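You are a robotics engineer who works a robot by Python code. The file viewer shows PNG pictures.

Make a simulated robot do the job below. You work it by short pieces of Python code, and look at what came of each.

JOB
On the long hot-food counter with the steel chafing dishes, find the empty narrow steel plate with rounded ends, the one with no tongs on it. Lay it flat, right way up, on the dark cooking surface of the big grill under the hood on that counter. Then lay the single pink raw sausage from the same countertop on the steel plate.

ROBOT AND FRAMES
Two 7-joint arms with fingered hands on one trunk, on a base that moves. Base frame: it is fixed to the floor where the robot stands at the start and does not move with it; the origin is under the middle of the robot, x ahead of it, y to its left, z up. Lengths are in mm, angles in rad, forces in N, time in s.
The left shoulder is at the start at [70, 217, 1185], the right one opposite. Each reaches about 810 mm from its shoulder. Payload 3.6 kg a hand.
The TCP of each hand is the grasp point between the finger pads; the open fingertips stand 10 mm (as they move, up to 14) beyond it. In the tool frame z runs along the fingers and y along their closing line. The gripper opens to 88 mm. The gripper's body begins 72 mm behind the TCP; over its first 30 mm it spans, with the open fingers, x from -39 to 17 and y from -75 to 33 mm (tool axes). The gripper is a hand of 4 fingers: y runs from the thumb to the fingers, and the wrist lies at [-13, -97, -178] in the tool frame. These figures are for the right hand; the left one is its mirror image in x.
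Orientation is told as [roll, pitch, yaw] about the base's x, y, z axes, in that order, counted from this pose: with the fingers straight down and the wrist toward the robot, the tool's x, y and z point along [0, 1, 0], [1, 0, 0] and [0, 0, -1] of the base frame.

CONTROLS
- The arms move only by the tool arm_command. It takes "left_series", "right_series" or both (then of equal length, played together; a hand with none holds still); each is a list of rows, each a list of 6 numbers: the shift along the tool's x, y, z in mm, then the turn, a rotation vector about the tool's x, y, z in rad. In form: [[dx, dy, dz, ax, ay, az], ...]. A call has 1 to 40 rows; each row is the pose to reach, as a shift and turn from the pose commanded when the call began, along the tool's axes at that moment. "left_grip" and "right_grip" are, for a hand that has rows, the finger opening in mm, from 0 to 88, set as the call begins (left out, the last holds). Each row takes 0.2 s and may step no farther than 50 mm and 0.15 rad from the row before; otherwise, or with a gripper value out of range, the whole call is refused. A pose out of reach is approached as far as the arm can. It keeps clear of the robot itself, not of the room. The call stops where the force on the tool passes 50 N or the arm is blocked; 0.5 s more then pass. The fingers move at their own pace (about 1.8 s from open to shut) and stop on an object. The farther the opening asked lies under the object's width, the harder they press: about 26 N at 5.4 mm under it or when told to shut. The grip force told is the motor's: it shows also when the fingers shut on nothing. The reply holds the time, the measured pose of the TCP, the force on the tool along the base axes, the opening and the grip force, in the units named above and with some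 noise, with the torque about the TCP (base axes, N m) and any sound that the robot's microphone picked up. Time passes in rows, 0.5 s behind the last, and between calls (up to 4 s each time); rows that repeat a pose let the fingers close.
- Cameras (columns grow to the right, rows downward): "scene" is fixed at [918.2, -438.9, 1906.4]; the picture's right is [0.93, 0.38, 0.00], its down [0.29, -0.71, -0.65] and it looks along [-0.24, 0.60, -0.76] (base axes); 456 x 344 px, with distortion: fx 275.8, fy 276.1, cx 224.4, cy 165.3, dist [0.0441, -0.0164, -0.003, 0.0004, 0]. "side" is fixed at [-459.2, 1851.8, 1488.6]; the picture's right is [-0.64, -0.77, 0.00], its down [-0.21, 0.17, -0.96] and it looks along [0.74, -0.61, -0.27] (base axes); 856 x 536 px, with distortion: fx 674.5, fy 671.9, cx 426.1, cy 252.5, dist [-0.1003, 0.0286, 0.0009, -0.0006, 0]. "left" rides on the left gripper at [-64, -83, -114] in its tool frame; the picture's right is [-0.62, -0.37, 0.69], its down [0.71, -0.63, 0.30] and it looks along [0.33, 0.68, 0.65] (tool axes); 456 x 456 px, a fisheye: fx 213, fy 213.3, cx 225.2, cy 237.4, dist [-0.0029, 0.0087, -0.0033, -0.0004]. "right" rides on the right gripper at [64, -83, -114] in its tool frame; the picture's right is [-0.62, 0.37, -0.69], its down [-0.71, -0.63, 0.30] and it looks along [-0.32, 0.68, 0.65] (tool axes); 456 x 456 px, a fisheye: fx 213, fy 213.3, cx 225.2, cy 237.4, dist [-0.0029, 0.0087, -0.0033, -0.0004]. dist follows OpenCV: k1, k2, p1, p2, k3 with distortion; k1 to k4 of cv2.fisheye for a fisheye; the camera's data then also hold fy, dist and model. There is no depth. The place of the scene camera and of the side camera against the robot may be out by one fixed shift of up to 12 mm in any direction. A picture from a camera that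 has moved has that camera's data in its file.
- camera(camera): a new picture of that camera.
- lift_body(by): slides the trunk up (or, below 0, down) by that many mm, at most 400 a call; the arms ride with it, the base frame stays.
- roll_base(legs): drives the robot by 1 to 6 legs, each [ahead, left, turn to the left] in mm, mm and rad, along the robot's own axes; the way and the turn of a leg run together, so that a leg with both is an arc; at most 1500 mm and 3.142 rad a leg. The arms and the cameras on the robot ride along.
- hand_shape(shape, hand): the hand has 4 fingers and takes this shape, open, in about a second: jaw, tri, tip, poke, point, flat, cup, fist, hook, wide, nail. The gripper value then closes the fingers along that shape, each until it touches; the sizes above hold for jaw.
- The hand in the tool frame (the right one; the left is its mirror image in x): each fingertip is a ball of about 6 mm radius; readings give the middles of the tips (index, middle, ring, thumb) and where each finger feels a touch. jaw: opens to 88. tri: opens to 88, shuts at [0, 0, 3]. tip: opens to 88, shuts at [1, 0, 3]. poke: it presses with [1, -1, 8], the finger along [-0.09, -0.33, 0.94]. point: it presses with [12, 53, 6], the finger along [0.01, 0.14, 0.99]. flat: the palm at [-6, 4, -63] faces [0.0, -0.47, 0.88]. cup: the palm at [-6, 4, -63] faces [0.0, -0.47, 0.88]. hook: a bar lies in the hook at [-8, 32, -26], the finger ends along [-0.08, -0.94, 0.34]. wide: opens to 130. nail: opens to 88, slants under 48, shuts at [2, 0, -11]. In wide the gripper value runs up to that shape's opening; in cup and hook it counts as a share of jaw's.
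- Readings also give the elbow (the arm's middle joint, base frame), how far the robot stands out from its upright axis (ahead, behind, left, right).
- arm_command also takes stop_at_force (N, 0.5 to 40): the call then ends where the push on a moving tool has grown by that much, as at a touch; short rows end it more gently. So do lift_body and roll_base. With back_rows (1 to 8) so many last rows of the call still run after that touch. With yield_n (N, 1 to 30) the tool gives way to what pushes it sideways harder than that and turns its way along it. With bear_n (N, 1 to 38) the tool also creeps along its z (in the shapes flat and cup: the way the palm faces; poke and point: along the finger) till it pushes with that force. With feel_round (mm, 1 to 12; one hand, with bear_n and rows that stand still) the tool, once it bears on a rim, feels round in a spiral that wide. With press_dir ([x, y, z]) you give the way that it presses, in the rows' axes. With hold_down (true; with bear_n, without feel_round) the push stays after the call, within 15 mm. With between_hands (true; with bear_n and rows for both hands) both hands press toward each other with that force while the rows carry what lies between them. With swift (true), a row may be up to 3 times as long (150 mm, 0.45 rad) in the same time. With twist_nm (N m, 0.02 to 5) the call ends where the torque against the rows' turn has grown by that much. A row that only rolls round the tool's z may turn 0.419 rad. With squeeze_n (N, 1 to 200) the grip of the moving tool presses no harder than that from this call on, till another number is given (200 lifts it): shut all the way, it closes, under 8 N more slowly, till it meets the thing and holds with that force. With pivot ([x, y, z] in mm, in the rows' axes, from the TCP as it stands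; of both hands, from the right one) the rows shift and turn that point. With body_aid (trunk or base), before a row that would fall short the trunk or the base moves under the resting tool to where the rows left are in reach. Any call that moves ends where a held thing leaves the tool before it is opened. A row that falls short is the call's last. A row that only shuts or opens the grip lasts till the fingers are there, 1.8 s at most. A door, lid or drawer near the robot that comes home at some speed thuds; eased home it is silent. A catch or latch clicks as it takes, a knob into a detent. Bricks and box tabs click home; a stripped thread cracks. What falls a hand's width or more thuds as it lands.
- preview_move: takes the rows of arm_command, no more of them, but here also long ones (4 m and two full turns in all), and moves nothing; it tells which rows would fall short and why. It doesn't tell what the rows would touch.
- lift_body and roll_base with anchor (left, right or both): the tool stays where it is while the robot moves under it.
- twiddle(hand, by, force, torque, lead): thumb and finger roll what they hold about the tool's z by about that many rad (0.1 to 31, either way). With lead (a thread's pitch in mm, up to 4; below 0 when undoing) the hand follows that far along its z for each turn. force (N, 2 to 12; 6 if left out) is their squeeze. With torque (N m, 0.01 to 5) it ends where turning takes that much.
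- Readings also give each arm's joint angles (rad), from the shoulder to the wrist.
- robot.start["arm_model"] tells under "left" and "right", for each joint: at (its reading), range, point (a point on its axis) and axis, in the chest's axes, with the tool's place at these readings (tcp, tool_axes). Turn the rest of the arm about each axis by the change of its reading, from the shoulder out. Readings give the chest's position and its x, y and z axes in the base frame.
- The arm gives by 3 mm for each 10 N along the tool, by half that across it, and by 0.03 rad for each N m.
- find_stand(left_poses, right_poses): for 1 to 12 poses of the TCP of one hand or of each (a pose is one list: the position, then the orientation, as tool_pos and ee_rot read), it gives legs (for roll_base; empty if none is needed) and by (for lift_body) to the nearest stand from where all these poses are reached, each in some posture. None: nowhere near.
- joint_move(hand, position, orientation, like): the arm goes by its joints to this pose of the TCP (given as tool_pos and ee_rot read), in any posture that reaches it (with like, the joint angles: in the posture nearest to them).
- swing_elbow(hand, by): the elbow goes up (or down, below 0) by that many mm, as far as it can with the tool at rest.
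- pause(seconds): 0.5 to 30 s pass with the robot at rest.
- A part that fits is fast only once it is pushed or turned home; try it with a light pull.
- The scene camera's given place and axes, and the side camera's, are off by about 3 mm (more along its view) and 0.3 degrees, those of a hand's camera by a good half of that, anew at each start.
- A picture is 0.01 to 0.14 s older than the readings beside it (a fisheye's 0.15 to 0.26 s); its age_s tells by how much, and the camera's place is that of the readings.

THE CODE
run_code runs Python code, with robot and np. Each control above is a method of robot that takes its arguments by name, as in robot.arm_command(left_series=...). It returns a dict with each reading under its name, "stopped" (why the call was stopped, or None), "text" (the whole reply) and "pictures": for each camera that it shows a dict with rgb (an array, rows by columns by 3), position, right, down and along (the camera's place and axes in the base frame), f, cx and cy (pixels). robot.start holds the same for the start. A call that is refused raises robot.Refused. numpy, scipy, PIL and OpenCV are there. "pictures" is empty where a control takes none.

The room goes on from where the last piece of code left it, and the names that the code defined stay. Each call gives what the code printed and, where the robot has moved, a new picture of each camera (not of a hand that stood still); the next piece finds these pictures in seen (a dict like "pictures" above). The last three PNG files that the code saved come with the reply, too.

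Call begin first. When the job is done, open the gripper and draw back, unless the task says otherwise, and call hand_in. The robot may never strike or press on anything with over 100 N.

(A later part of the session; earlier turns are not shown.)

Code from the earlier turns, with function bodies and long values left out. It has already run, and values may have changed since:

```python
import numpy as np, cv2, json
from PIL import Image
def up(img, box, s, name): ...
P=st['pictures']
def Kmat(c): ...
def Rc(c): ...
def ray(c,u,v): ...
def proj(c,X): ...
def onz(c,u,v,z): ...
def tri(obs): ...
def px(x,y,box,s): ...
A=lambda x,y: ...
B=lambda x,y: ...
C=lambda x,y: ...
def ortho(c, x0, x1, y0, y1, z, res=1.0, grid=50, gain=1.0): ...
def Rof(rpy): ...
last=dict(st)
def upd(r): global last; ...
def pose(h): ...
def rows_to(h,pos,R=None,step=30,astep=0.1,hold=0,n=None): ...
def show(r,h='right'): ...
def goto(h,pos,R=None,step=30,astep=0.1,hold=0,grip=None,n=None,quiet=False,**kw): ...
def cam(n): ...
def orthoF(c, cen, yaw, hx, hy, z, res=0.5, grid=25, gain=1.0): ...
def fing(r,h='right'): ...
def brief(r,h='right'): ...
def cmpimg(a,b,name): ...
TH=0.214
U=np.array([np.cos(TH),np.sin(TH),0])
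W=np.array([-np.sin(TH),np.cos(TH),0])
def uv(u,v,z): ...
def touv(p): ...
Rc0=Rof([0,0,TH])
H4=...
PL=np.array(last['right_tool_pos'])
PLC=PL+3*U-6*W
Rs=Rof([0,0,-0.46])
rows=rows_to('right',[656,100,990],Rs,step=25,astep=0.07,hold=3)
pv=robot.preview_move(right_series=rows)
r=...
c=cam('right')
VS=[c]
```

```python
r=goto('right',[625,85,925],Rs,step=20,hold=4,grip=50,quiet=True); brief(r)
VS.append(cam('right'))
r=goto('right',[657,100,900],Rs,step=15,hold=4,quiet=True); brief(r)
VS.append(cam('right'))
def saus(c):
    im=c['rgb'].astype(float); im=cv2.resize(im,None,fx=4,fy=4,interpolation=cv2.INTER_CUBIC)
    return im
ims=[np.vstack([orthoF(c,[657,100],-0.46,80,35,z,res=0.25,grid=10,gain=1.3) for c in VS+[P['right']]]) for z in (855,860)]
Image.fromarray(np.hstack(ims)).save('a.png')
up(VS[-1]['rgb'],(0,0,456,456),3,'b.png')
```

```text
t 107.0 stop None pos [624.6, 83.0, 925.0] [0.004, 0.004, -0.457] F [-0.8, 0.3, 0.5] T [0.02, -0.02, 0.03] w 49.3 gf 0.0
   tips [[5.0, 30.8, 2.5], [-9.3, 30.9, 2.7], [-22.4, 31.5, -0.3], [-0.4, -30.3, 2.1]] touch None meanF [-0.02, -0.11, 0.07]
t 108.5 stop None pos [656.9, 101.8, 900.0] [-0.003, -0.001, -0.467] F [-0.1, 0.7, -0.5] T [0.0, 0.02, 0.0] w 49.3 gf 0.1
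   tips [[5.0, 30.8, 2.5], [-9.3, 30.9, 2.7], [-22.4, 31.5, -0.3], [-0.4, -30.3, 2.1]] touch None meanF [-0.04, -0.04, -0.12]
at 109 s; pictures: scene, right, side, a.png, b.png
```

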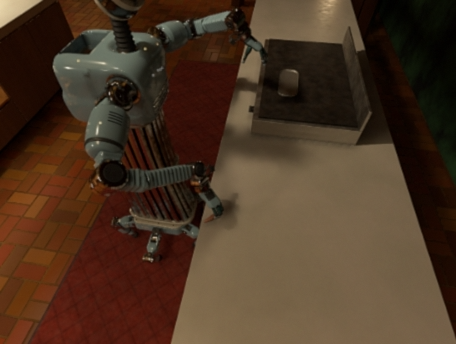

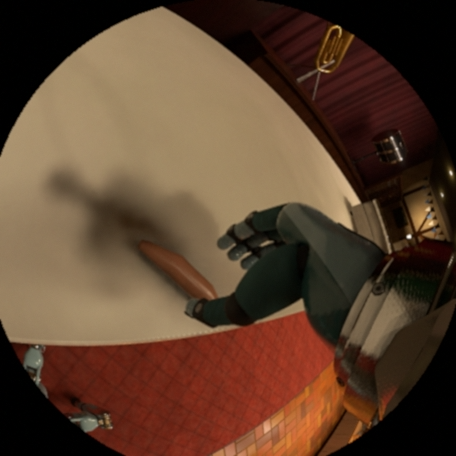

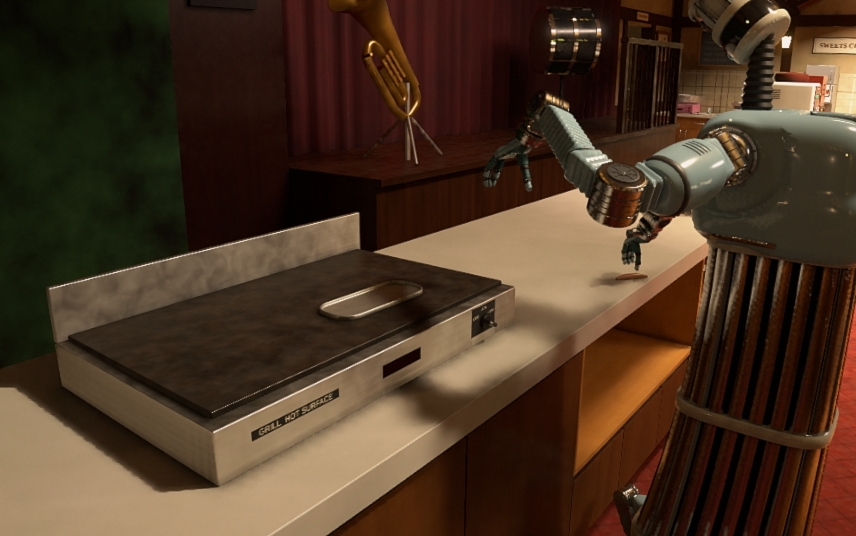

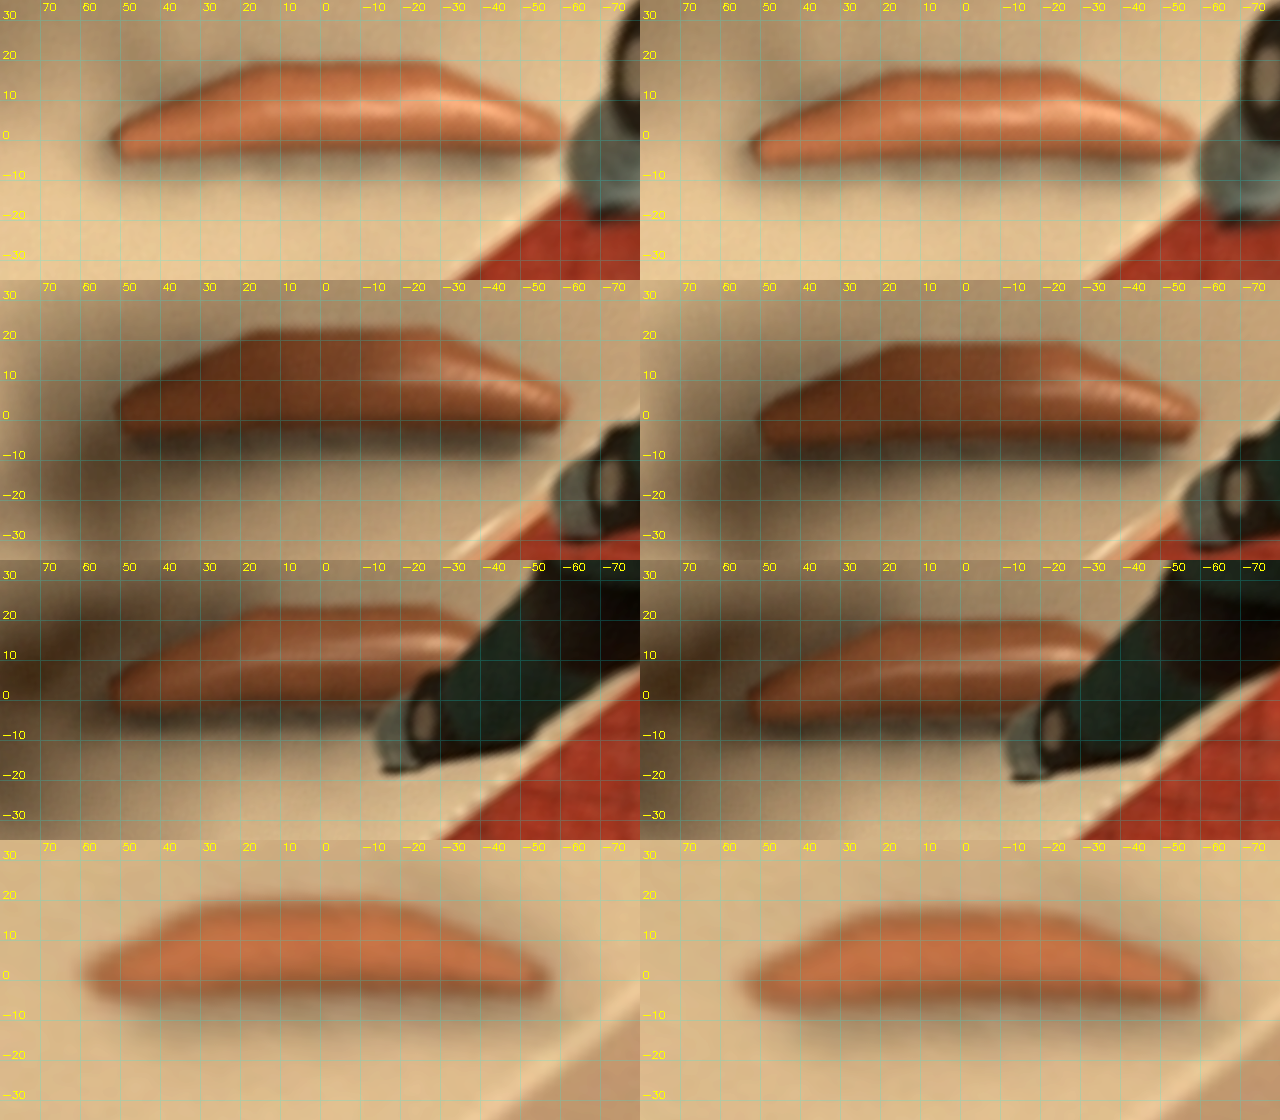

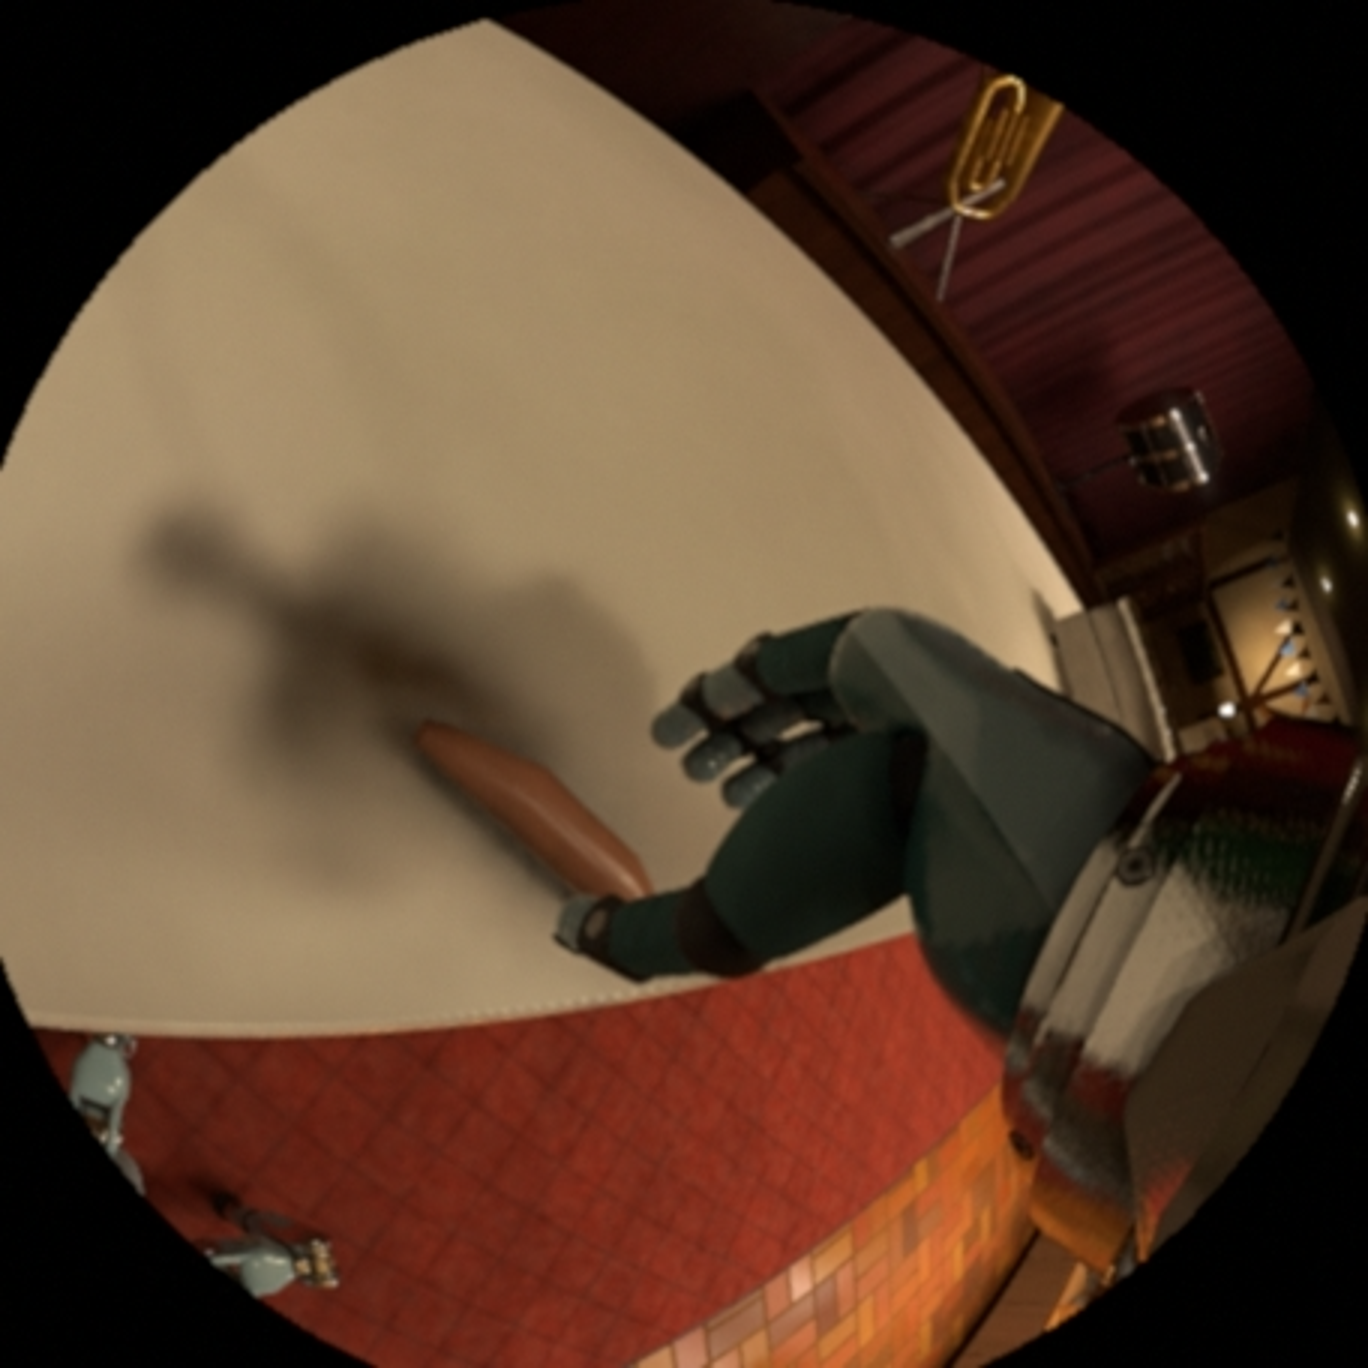

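```python
r=goto('right',[664.2,98.7,880],Rs,step=8,hold=2,quiet=True); brief(r)
rows=rows_to('right',[664.2,98.7,852],Rs,step=1.5)
r=upd(robot.arm_command(right_series=rows,stop_at_force=1.8)); brief(r)
c=cam('right')
up(np.clip(c['rgb']*1.4,0,255).astype(np.uint8),(120,170,320,370),6,'a.png')
```

```text
t 109.6 stop None pos [662.5, 98.4, 879.9] [-0.003, -0.002, -0.455] F [0.2, 0.1, -0.1] T [0.02, 0.0, -0.02] w 49.3 gf 0.1
   tips [[5.0, 30.8, 2.5], [-9.3, 30.9, 2.7], [-22.4, 31.5, -0.3], [-0.4, -30.3, 2.1]] touch None meanF [-0.46, 0.02, -0.26]
t 113.3 stop stopped in row 16 (right hand): the force on the tool changed by as much as was asked; the commanded pose now lies on the row's line, as far along as the tool got pos [666.2, 98.2, 860.3] [0.003, 0.002, -0.456] F [0.6, 0.7, -0.2] T [0.0, 0.0, -0.03] w 49.3 gf 0.1
   tips [[5.0, 30.8, 2.5], [-9.1, 30.3, 2.7], [-22.4, 31.5, -0.3], [-0.4, -30.3, 2.1]] touch None meanF None
at 113 s; pictures: scene, right, side, a.png
```

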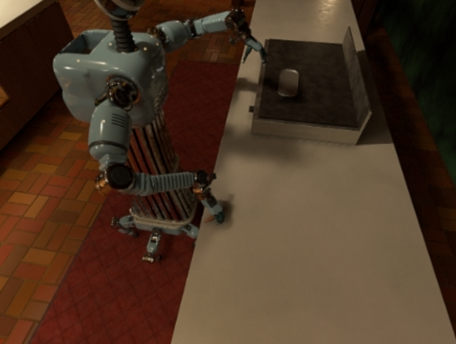

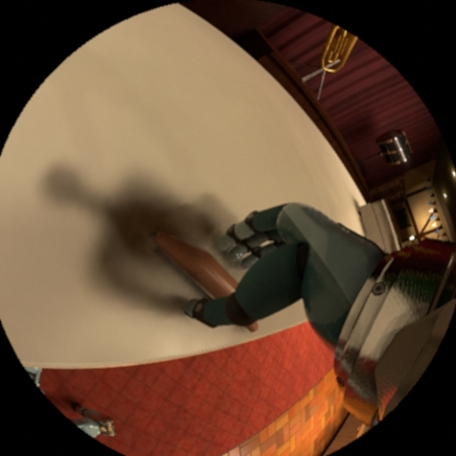

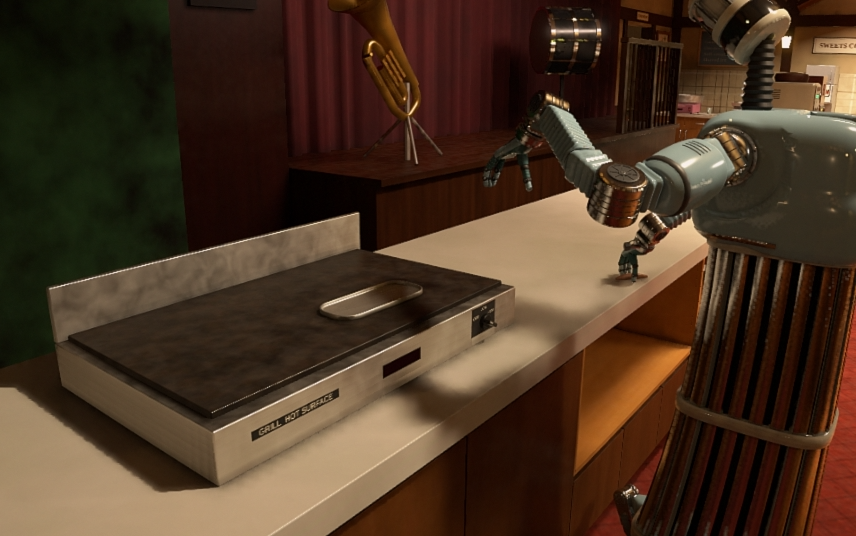

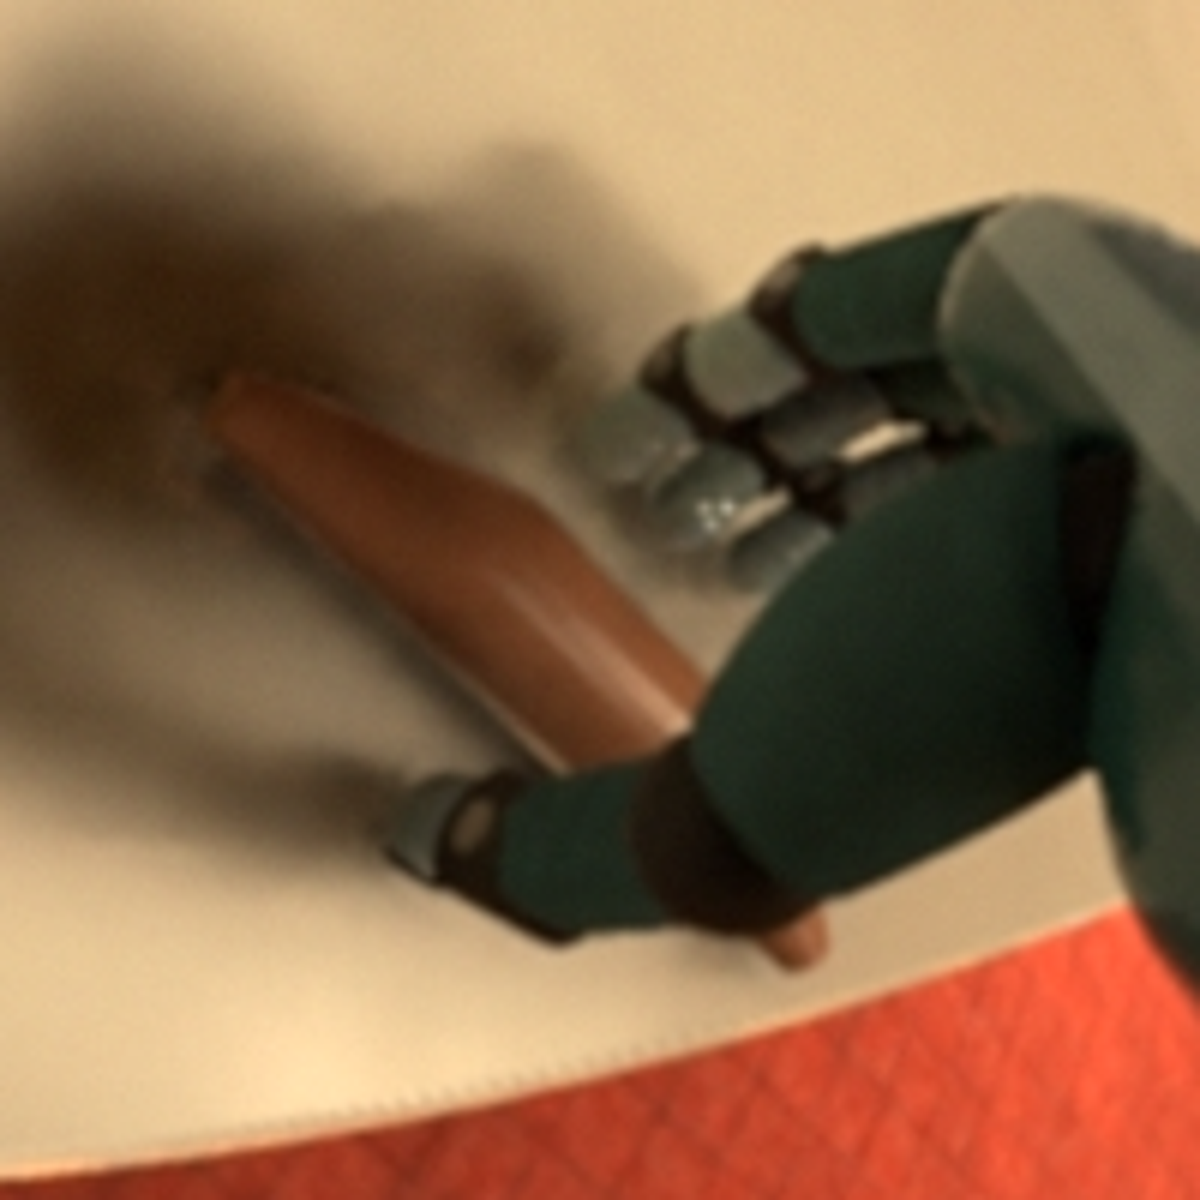

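```python
r=upd(robot.arm_command(right_series=[[0,-1,-0.7,0,0,0]]*4,right_grip=30,squeeze_n=6)); brief(r)
r=upd(robot.arm_command(right_series=[[0]*6]*10,right_grip=8,squeeze_n=6)); brief(r)
ZG=r['right_tool_pos'][2]
if r['right_grip_width']>12 and r['right_grip_force']>3:
    r=upd(robot.arm_command(right_series=[[0,0,-z,0,0,0] for z in (3,6,10,15,15,15,15)])); brief(r)
c=cam('right'); S0=c
up(np.clip(c['rgb']*1.4,0,255).astype(np.uint8),(120,170,320,370),6,'a.png')
up(np.clip(cam('side')['rgb']*1.2,0,255).astype(np.uint8),(580,210,680,300),10,'b.png')
```

```text
t 114.7 stop None pos [664.9, 98.2, 861.3] [0.003, 0.004, -0.456] F [0.5, -0.2, 0.2] T [0.01, -0.02, 0.03] w 28.2 gf 0.0
   tips [[5.0, 18.0, 2.8], [-8.8, 19.5, 3.1], [-22.8, 20.5, -0.2], [0.6, -17.1, 0.8]] touch [[5.0, 12.9, 1.8], None, None, [0.1, -11.8, 0.3]] meanF [-0.15, 0.04, 0.23]
t 117.5 stop None pos [665.1, 98.1, 861.3] [0.003, 0.002, -0.456] F [-0.3, -0.8, 0.4] T [0.0, 0.0, -0.01] w 17.8 gf 6.0
   tips [[4.7, 13.4, 3.0], [-8.3, 13.7, 2.9], [-22.7, 13.3, 0.3], [-0.3, -17.4, 2.9]] touch [[6.1, 11.0, 3.7], [-9.5, 8.7, 2.2], [-21.8, 7.0, 1.5], [-1.0, -13.4, 0.7]] meanF [-0.14, -0.03, 0.15]
t 119.0 stop None pos [665.0, 98.8, 876.2] [0.003, 0.004, -0.456] F [-0.5, 0.0, -0.6] T [-0.01, 0.01, -0.03] w 17.7 gf 5.1
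   tips [[4.7, 13.4, 3.0], [-8.3, 13.7, 2.9], [-22.7, 13.3, 0.3], [-0.3, -17.4, 2.9]] touch [[5.9, 9.7, 2.7], [-9.4, 9.3, 2.2], [-22.2, 7.2, 1.2], [0.1, -13.2, 0.9]] meanF [0.17, -0.21, -0.42]
at 119 s; pictures: scene, right, side, a.png, b.png
```

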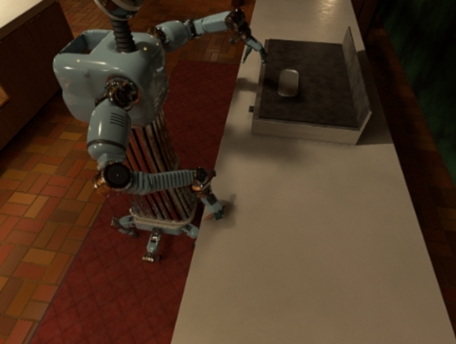

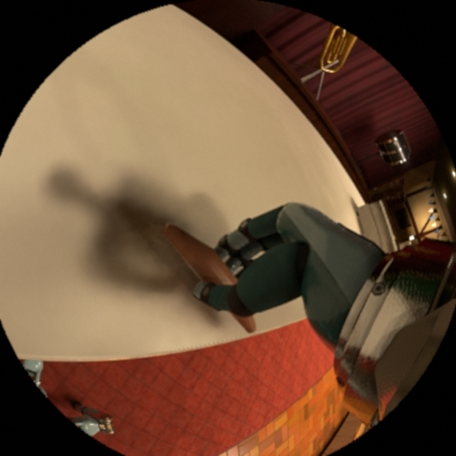

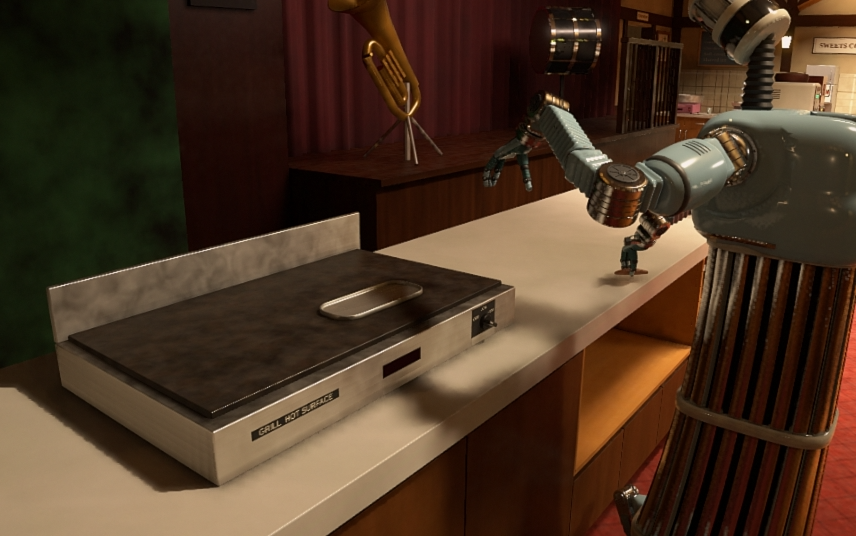

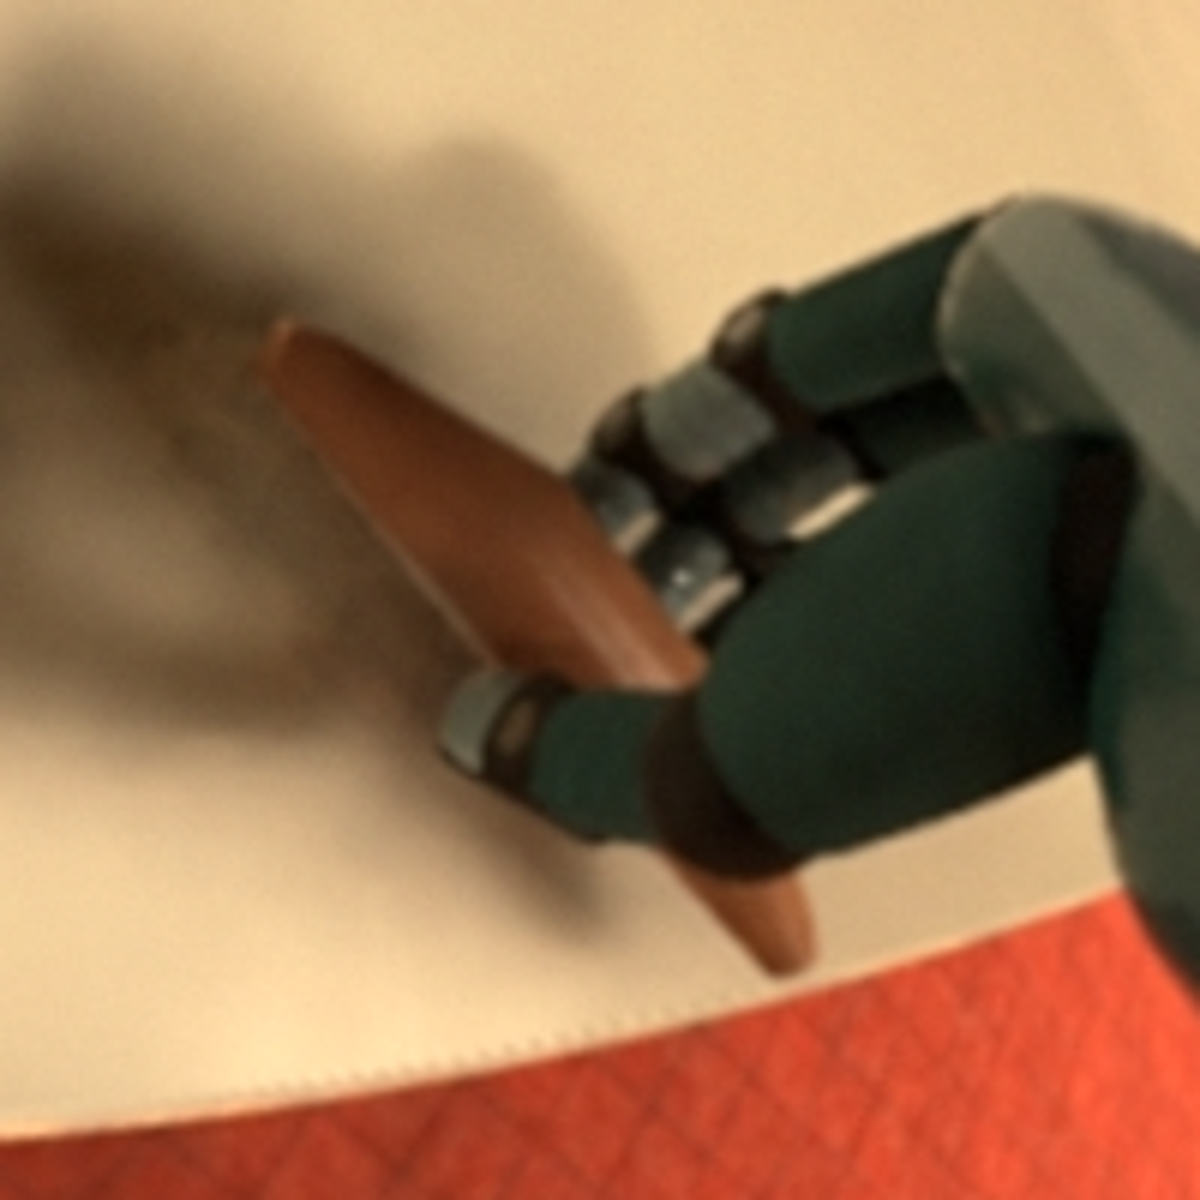

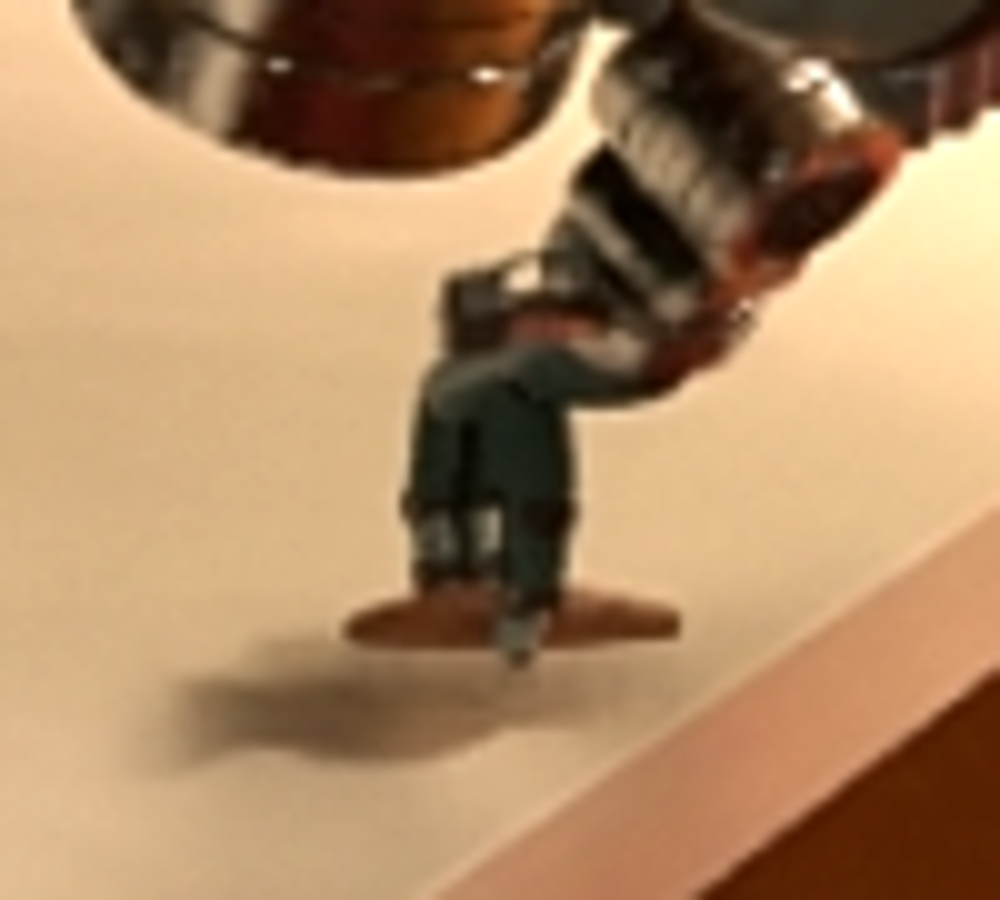

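```python
Rp=Rof([0,0,0.29])
rows=rows_to('right',uv(900,115,890),Rp,step=18,astep=0.05,hold=2)
pv=robot.preview_move(right_series=rows); print(pv['text'])
if 'short' not in pv['text']:
    r=upd(robot.arm_command(right_series=rows)); brief(r)
    r=upd(robot.pause(seconds=3)); brief(r)
c=cam('right'); S1=c; cmpimg(S0,c,'a.png')
```

```text
every row is in reach
right fingertips at the last pose, as now bent (base frame): [[867.0, 312.0, 886.0], [871.0, 298.0, 886.0], [874.0, 284.0, 889.0], [839.0, 298.0, 886.0]]
t 122.9 stop None pos [855.9, 302.6, 891.6] [0.002, -0.001, 0.284] F [0.0, 0.4, -1.6] T [-0.04, -0.02, 0.0] w 17.7 gf 6.1
   tips [[5.5, 13.1, 2.7], [-8.3, 13.7, 2.9], [-22.7, 13.3, 0.3], [-0.3, -17.4, 2.9]] touch [[5.6, 10.6, 1.7], [-9.7, 9.0, 1.9], [-21.8, 7.9, 1.7], [-0.2, -13.6, 1.7]] meanF [0.15, 0.6, -0.6]
t 125.9 stop None pos [854.8, 303.6, 890.2] [0.001, -0.002, 0.283] F [0.3, -0.6, -0.7] T [0.01, -0.01, 0.02] w 17.7 gf 5.9
   tips [[5.5, 13.1, 2.7], [-8.3, 13.7, 2.9], [-22.7, 13.3, 0.3], [-0.3, -17.4, 2.9]] touch [[5.9, 10.7, 2.8], [-8.9, 9.1, 2.1], [-21.6, 7.9, 1.3], [0.2, -12.9, 0.9]] meanF [-0.14, -0.07, -0.45]
at 126 s; pictures: scene, right, side, a.png
```

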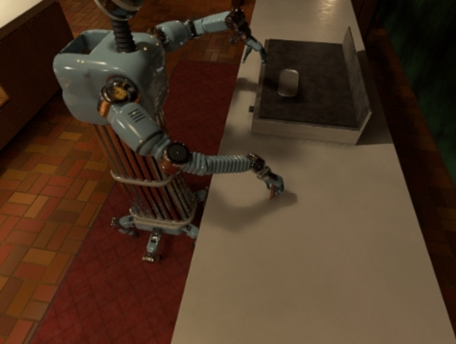

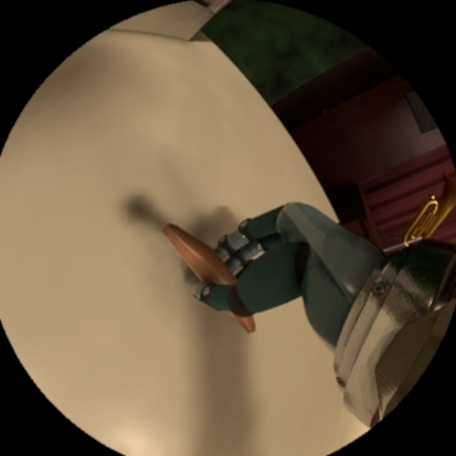

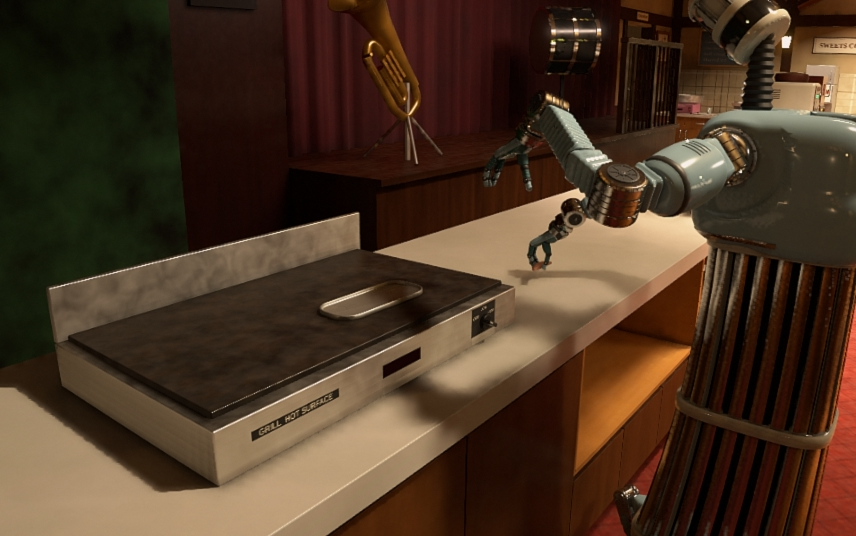

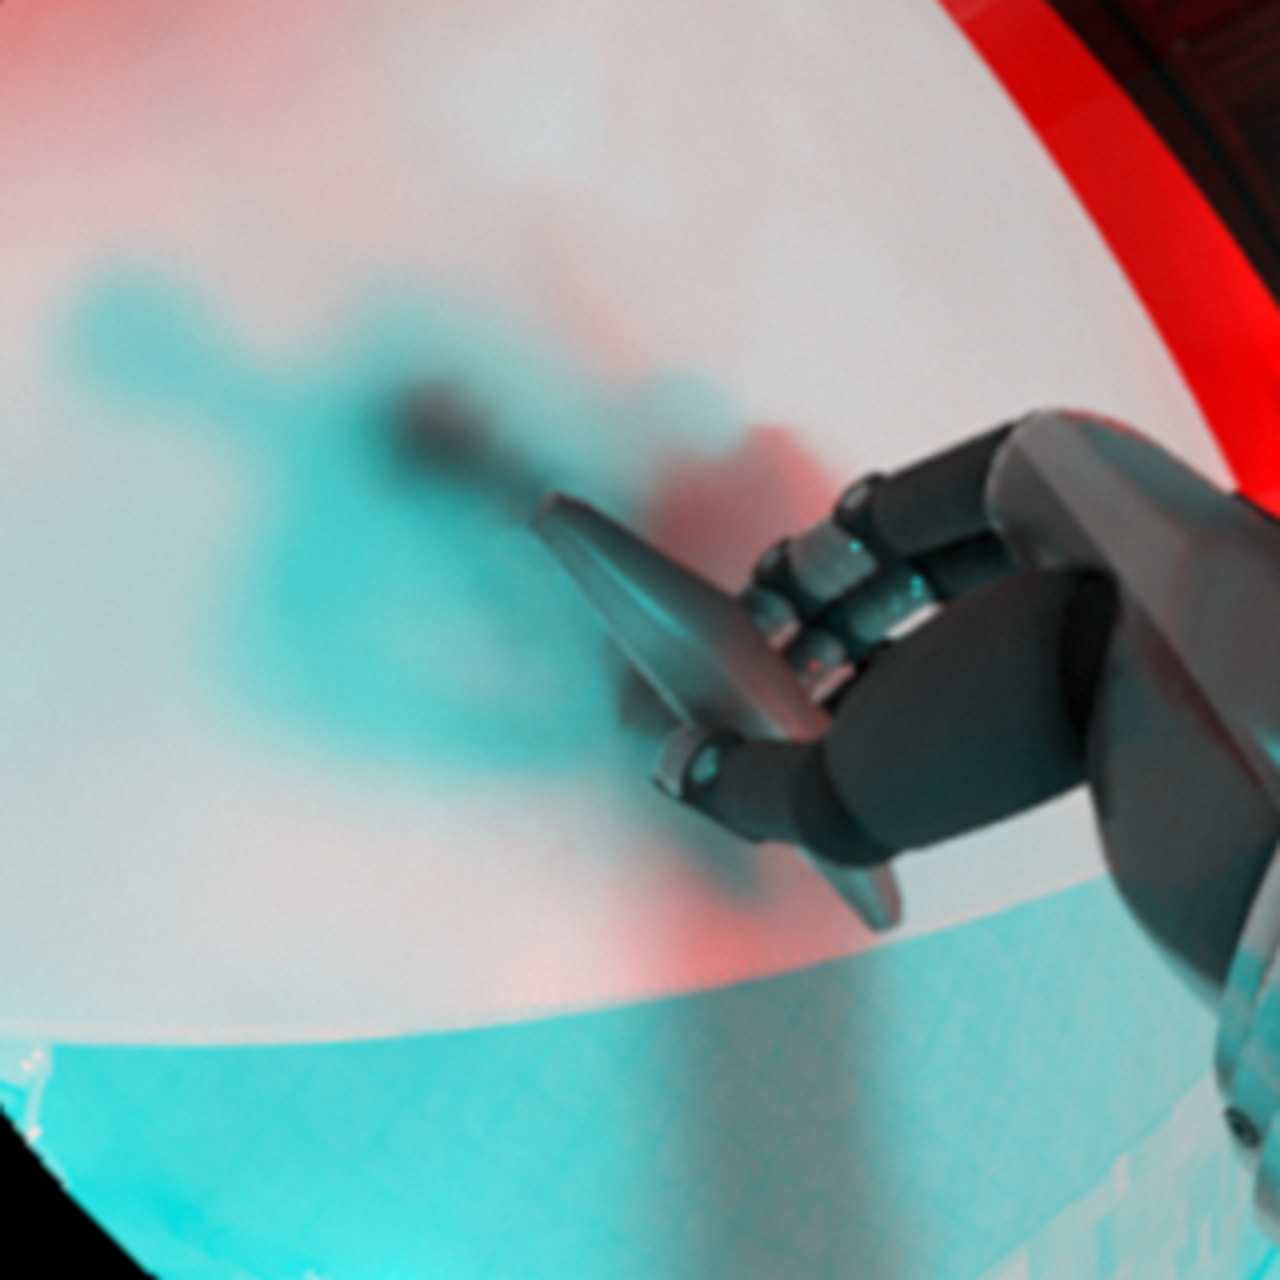

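```python
r=goto('right',uv(935,115,1025),Rp,step=18,hold=1,quiet=True); brief(r)
if r['right_tool_pos'][2]>1015 and r['right_grip_width']>12:
    r=upd(robot.roll_base(legs=[[0,718,0]])); brief(r); print(r['robot x, y, heading'],touv(r['right_tool_pos']))
c=cam('right'); S2=c
Image.fromarray(orthoF(c,PLC,TH,220,170,977,res=0.4,gain=1.6)).save('a.png')
```

```text
t 127.8 stop None pos [891.7, 310.5, 1024.5] [-0.001, -0.002, 0.292] F [-0.4, 0.4, -0.2] T [-0.02, 0.01, 0.03] w 17.7 gf 5.7
   tips [[5.5, 13.1, 2.7], [-8.3, 13.7, 2.9], [-22.7, 13.3, 0.3], [-0.3, -17.4, 2.9]] touch [[6.0, 11.2, 2.3], [-8.9, 9.1, 2.1], [-22.5, 8.0, 1.0], [0.3, -13.9, 0.9]] meanF None
t 137.9 stop None pos [740.4, 1009.9, 1022.9] [0.001, -0.001, 0.294] F [-0.4, -0.3, 0.2] T [0.0, 0.01, 0.0] w 18.4 gf 6.0
   tips [[5.1, 13.7, 2.4], [-9.8, 13.1, 2.4], [-23.2, 13.6, 0.0], [-0.2, -17.0, 1.7]] touch [[5.2, 10.1, 2.5], [-9.1, 9.0, 2.0], None, [0.3, -13.0, 1.6]] meanF None
[19.1, 1026.7, 0.209] [ 938.   829.6 1022.9]
at 138 s; pictures: scene, right, left, side, a.png
```

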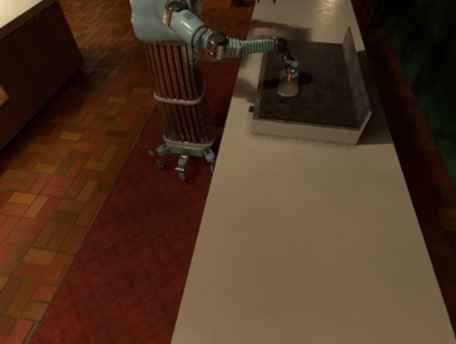

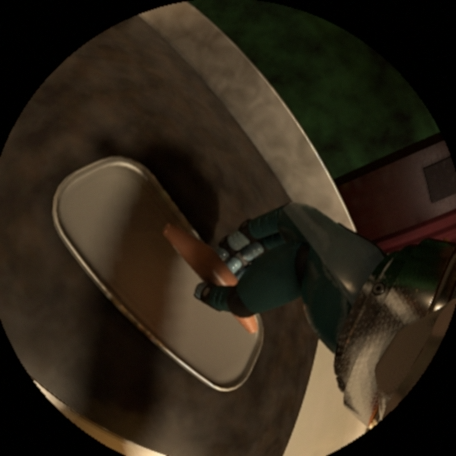

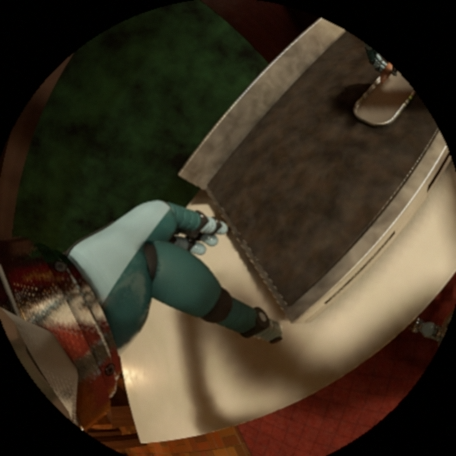

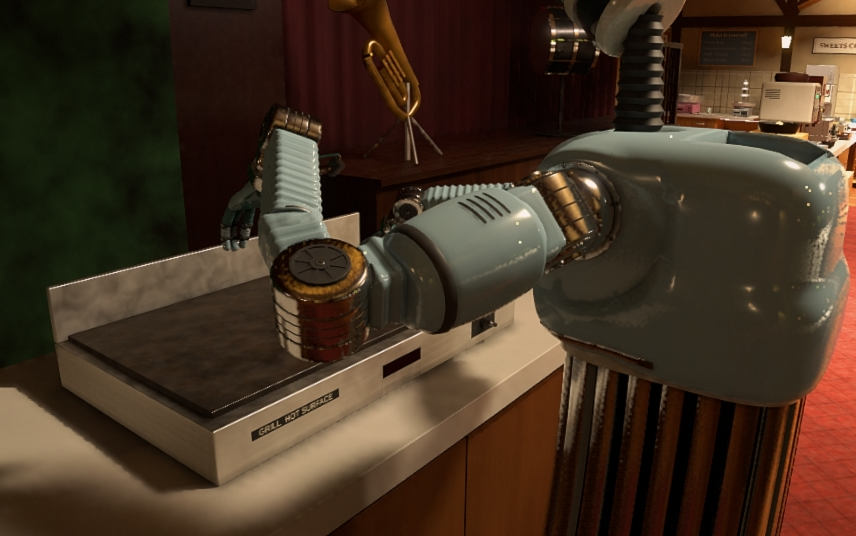

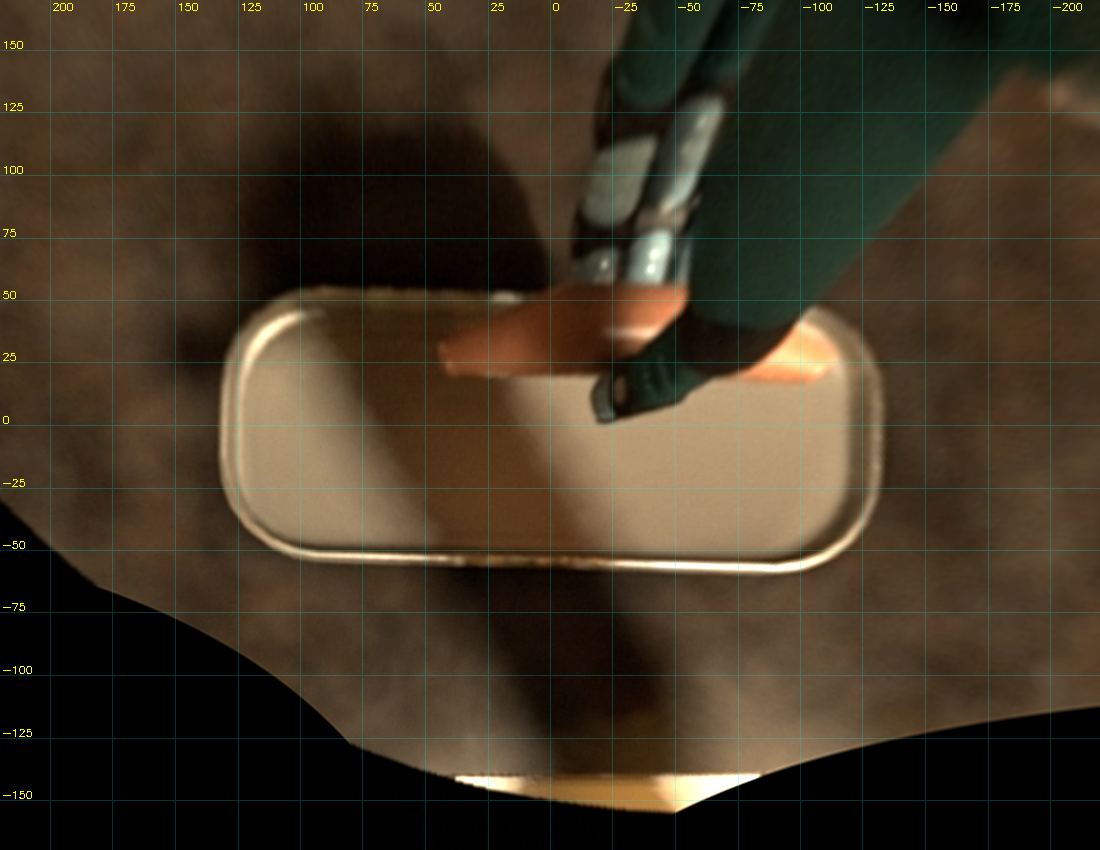

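```python
r=goto('right',uv(938,835,995),Rp,step=8,hold=2,quiet=True); brief(r)
r=upd(robot.arm_command(right_series=[[0,0,float(z),0,0,0] for z in np.arange(1,27,1.0)],stop_at_force=1.5)); brief(r)
r=upd(robot.pause(seconds=1)); brief(r)
c=cam('right')
up(np.clip(c['rgb']*1.6,0,255).astype(np.uint8),(40,100,340,400),4,'a.png')
```

```text
t 139.4 stop None pos [738.3, 1013.6, 995.9] [0.001, -0.001, 0.294] F [-0.5, 0.7, -0.2] T [0.02, -0.03, 0.02] w 18.4 gf 5.7
   tips [[5.1, 13.7, 2.4], [-9.8, 13.1, 2.4], [-23.2, 13.6, 0.0], [-0.2, -17.0, 1.7]] touch [[4.8, 9.9, 2.3], [-8.4, 8.9, 1.3], None, [-0.2, -13.1, 1.2]] meanF [-0.05, -0.5, -0.43]
t 143.8 stop stopped in row 20 (right hand): the force on the tool changed by as much as was asked; the commanded pose now lies on the row's line, as far along as the tool got pos [738.8, 1015.0, 979.1] [0.001, -0.001, 0.294] F [-0.4, -0.2, 0.2] T [-0.04, -0.01, -0.03] w 18.8 gf 6.0
   tips [[5.1, 13.7, 2.4], [-10.2, 13.7, 1.8], [-23.2, 13.6, 0.0], [-0.2, -17.0, 1.7]] touch [[4.9, 10.3, 2.3], [-10.1, 8.9, 0.7], [-22.3, 9.0, 0.2], [-0.7, -12.6, 1.7]] meanF None
t 144.8 stop None pos [738.9, 1015.0, 979.1] [0.001, -0.001, 0.294] F [-0.7, 0.4, 0.3] T [-0.01, -0.02, 0.01] w 18.8 gf 5.8
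   tips [[5.1, 13.7, 2.4], [-10.2, 13.7, 1.8], [-23.2, 13.6, 0.0], [-0.2, -17.0, 1.7]] touch [[5.2, 9.6, 1.9], [-9.6, 9.2, 0.6], [-21.8, 10.0, 1.1], [0.3, -13.7, 1.5]] meanF [-0.31, 0.19, -0.03]
at 145 s; pictures: scene, right, side, a.png
```

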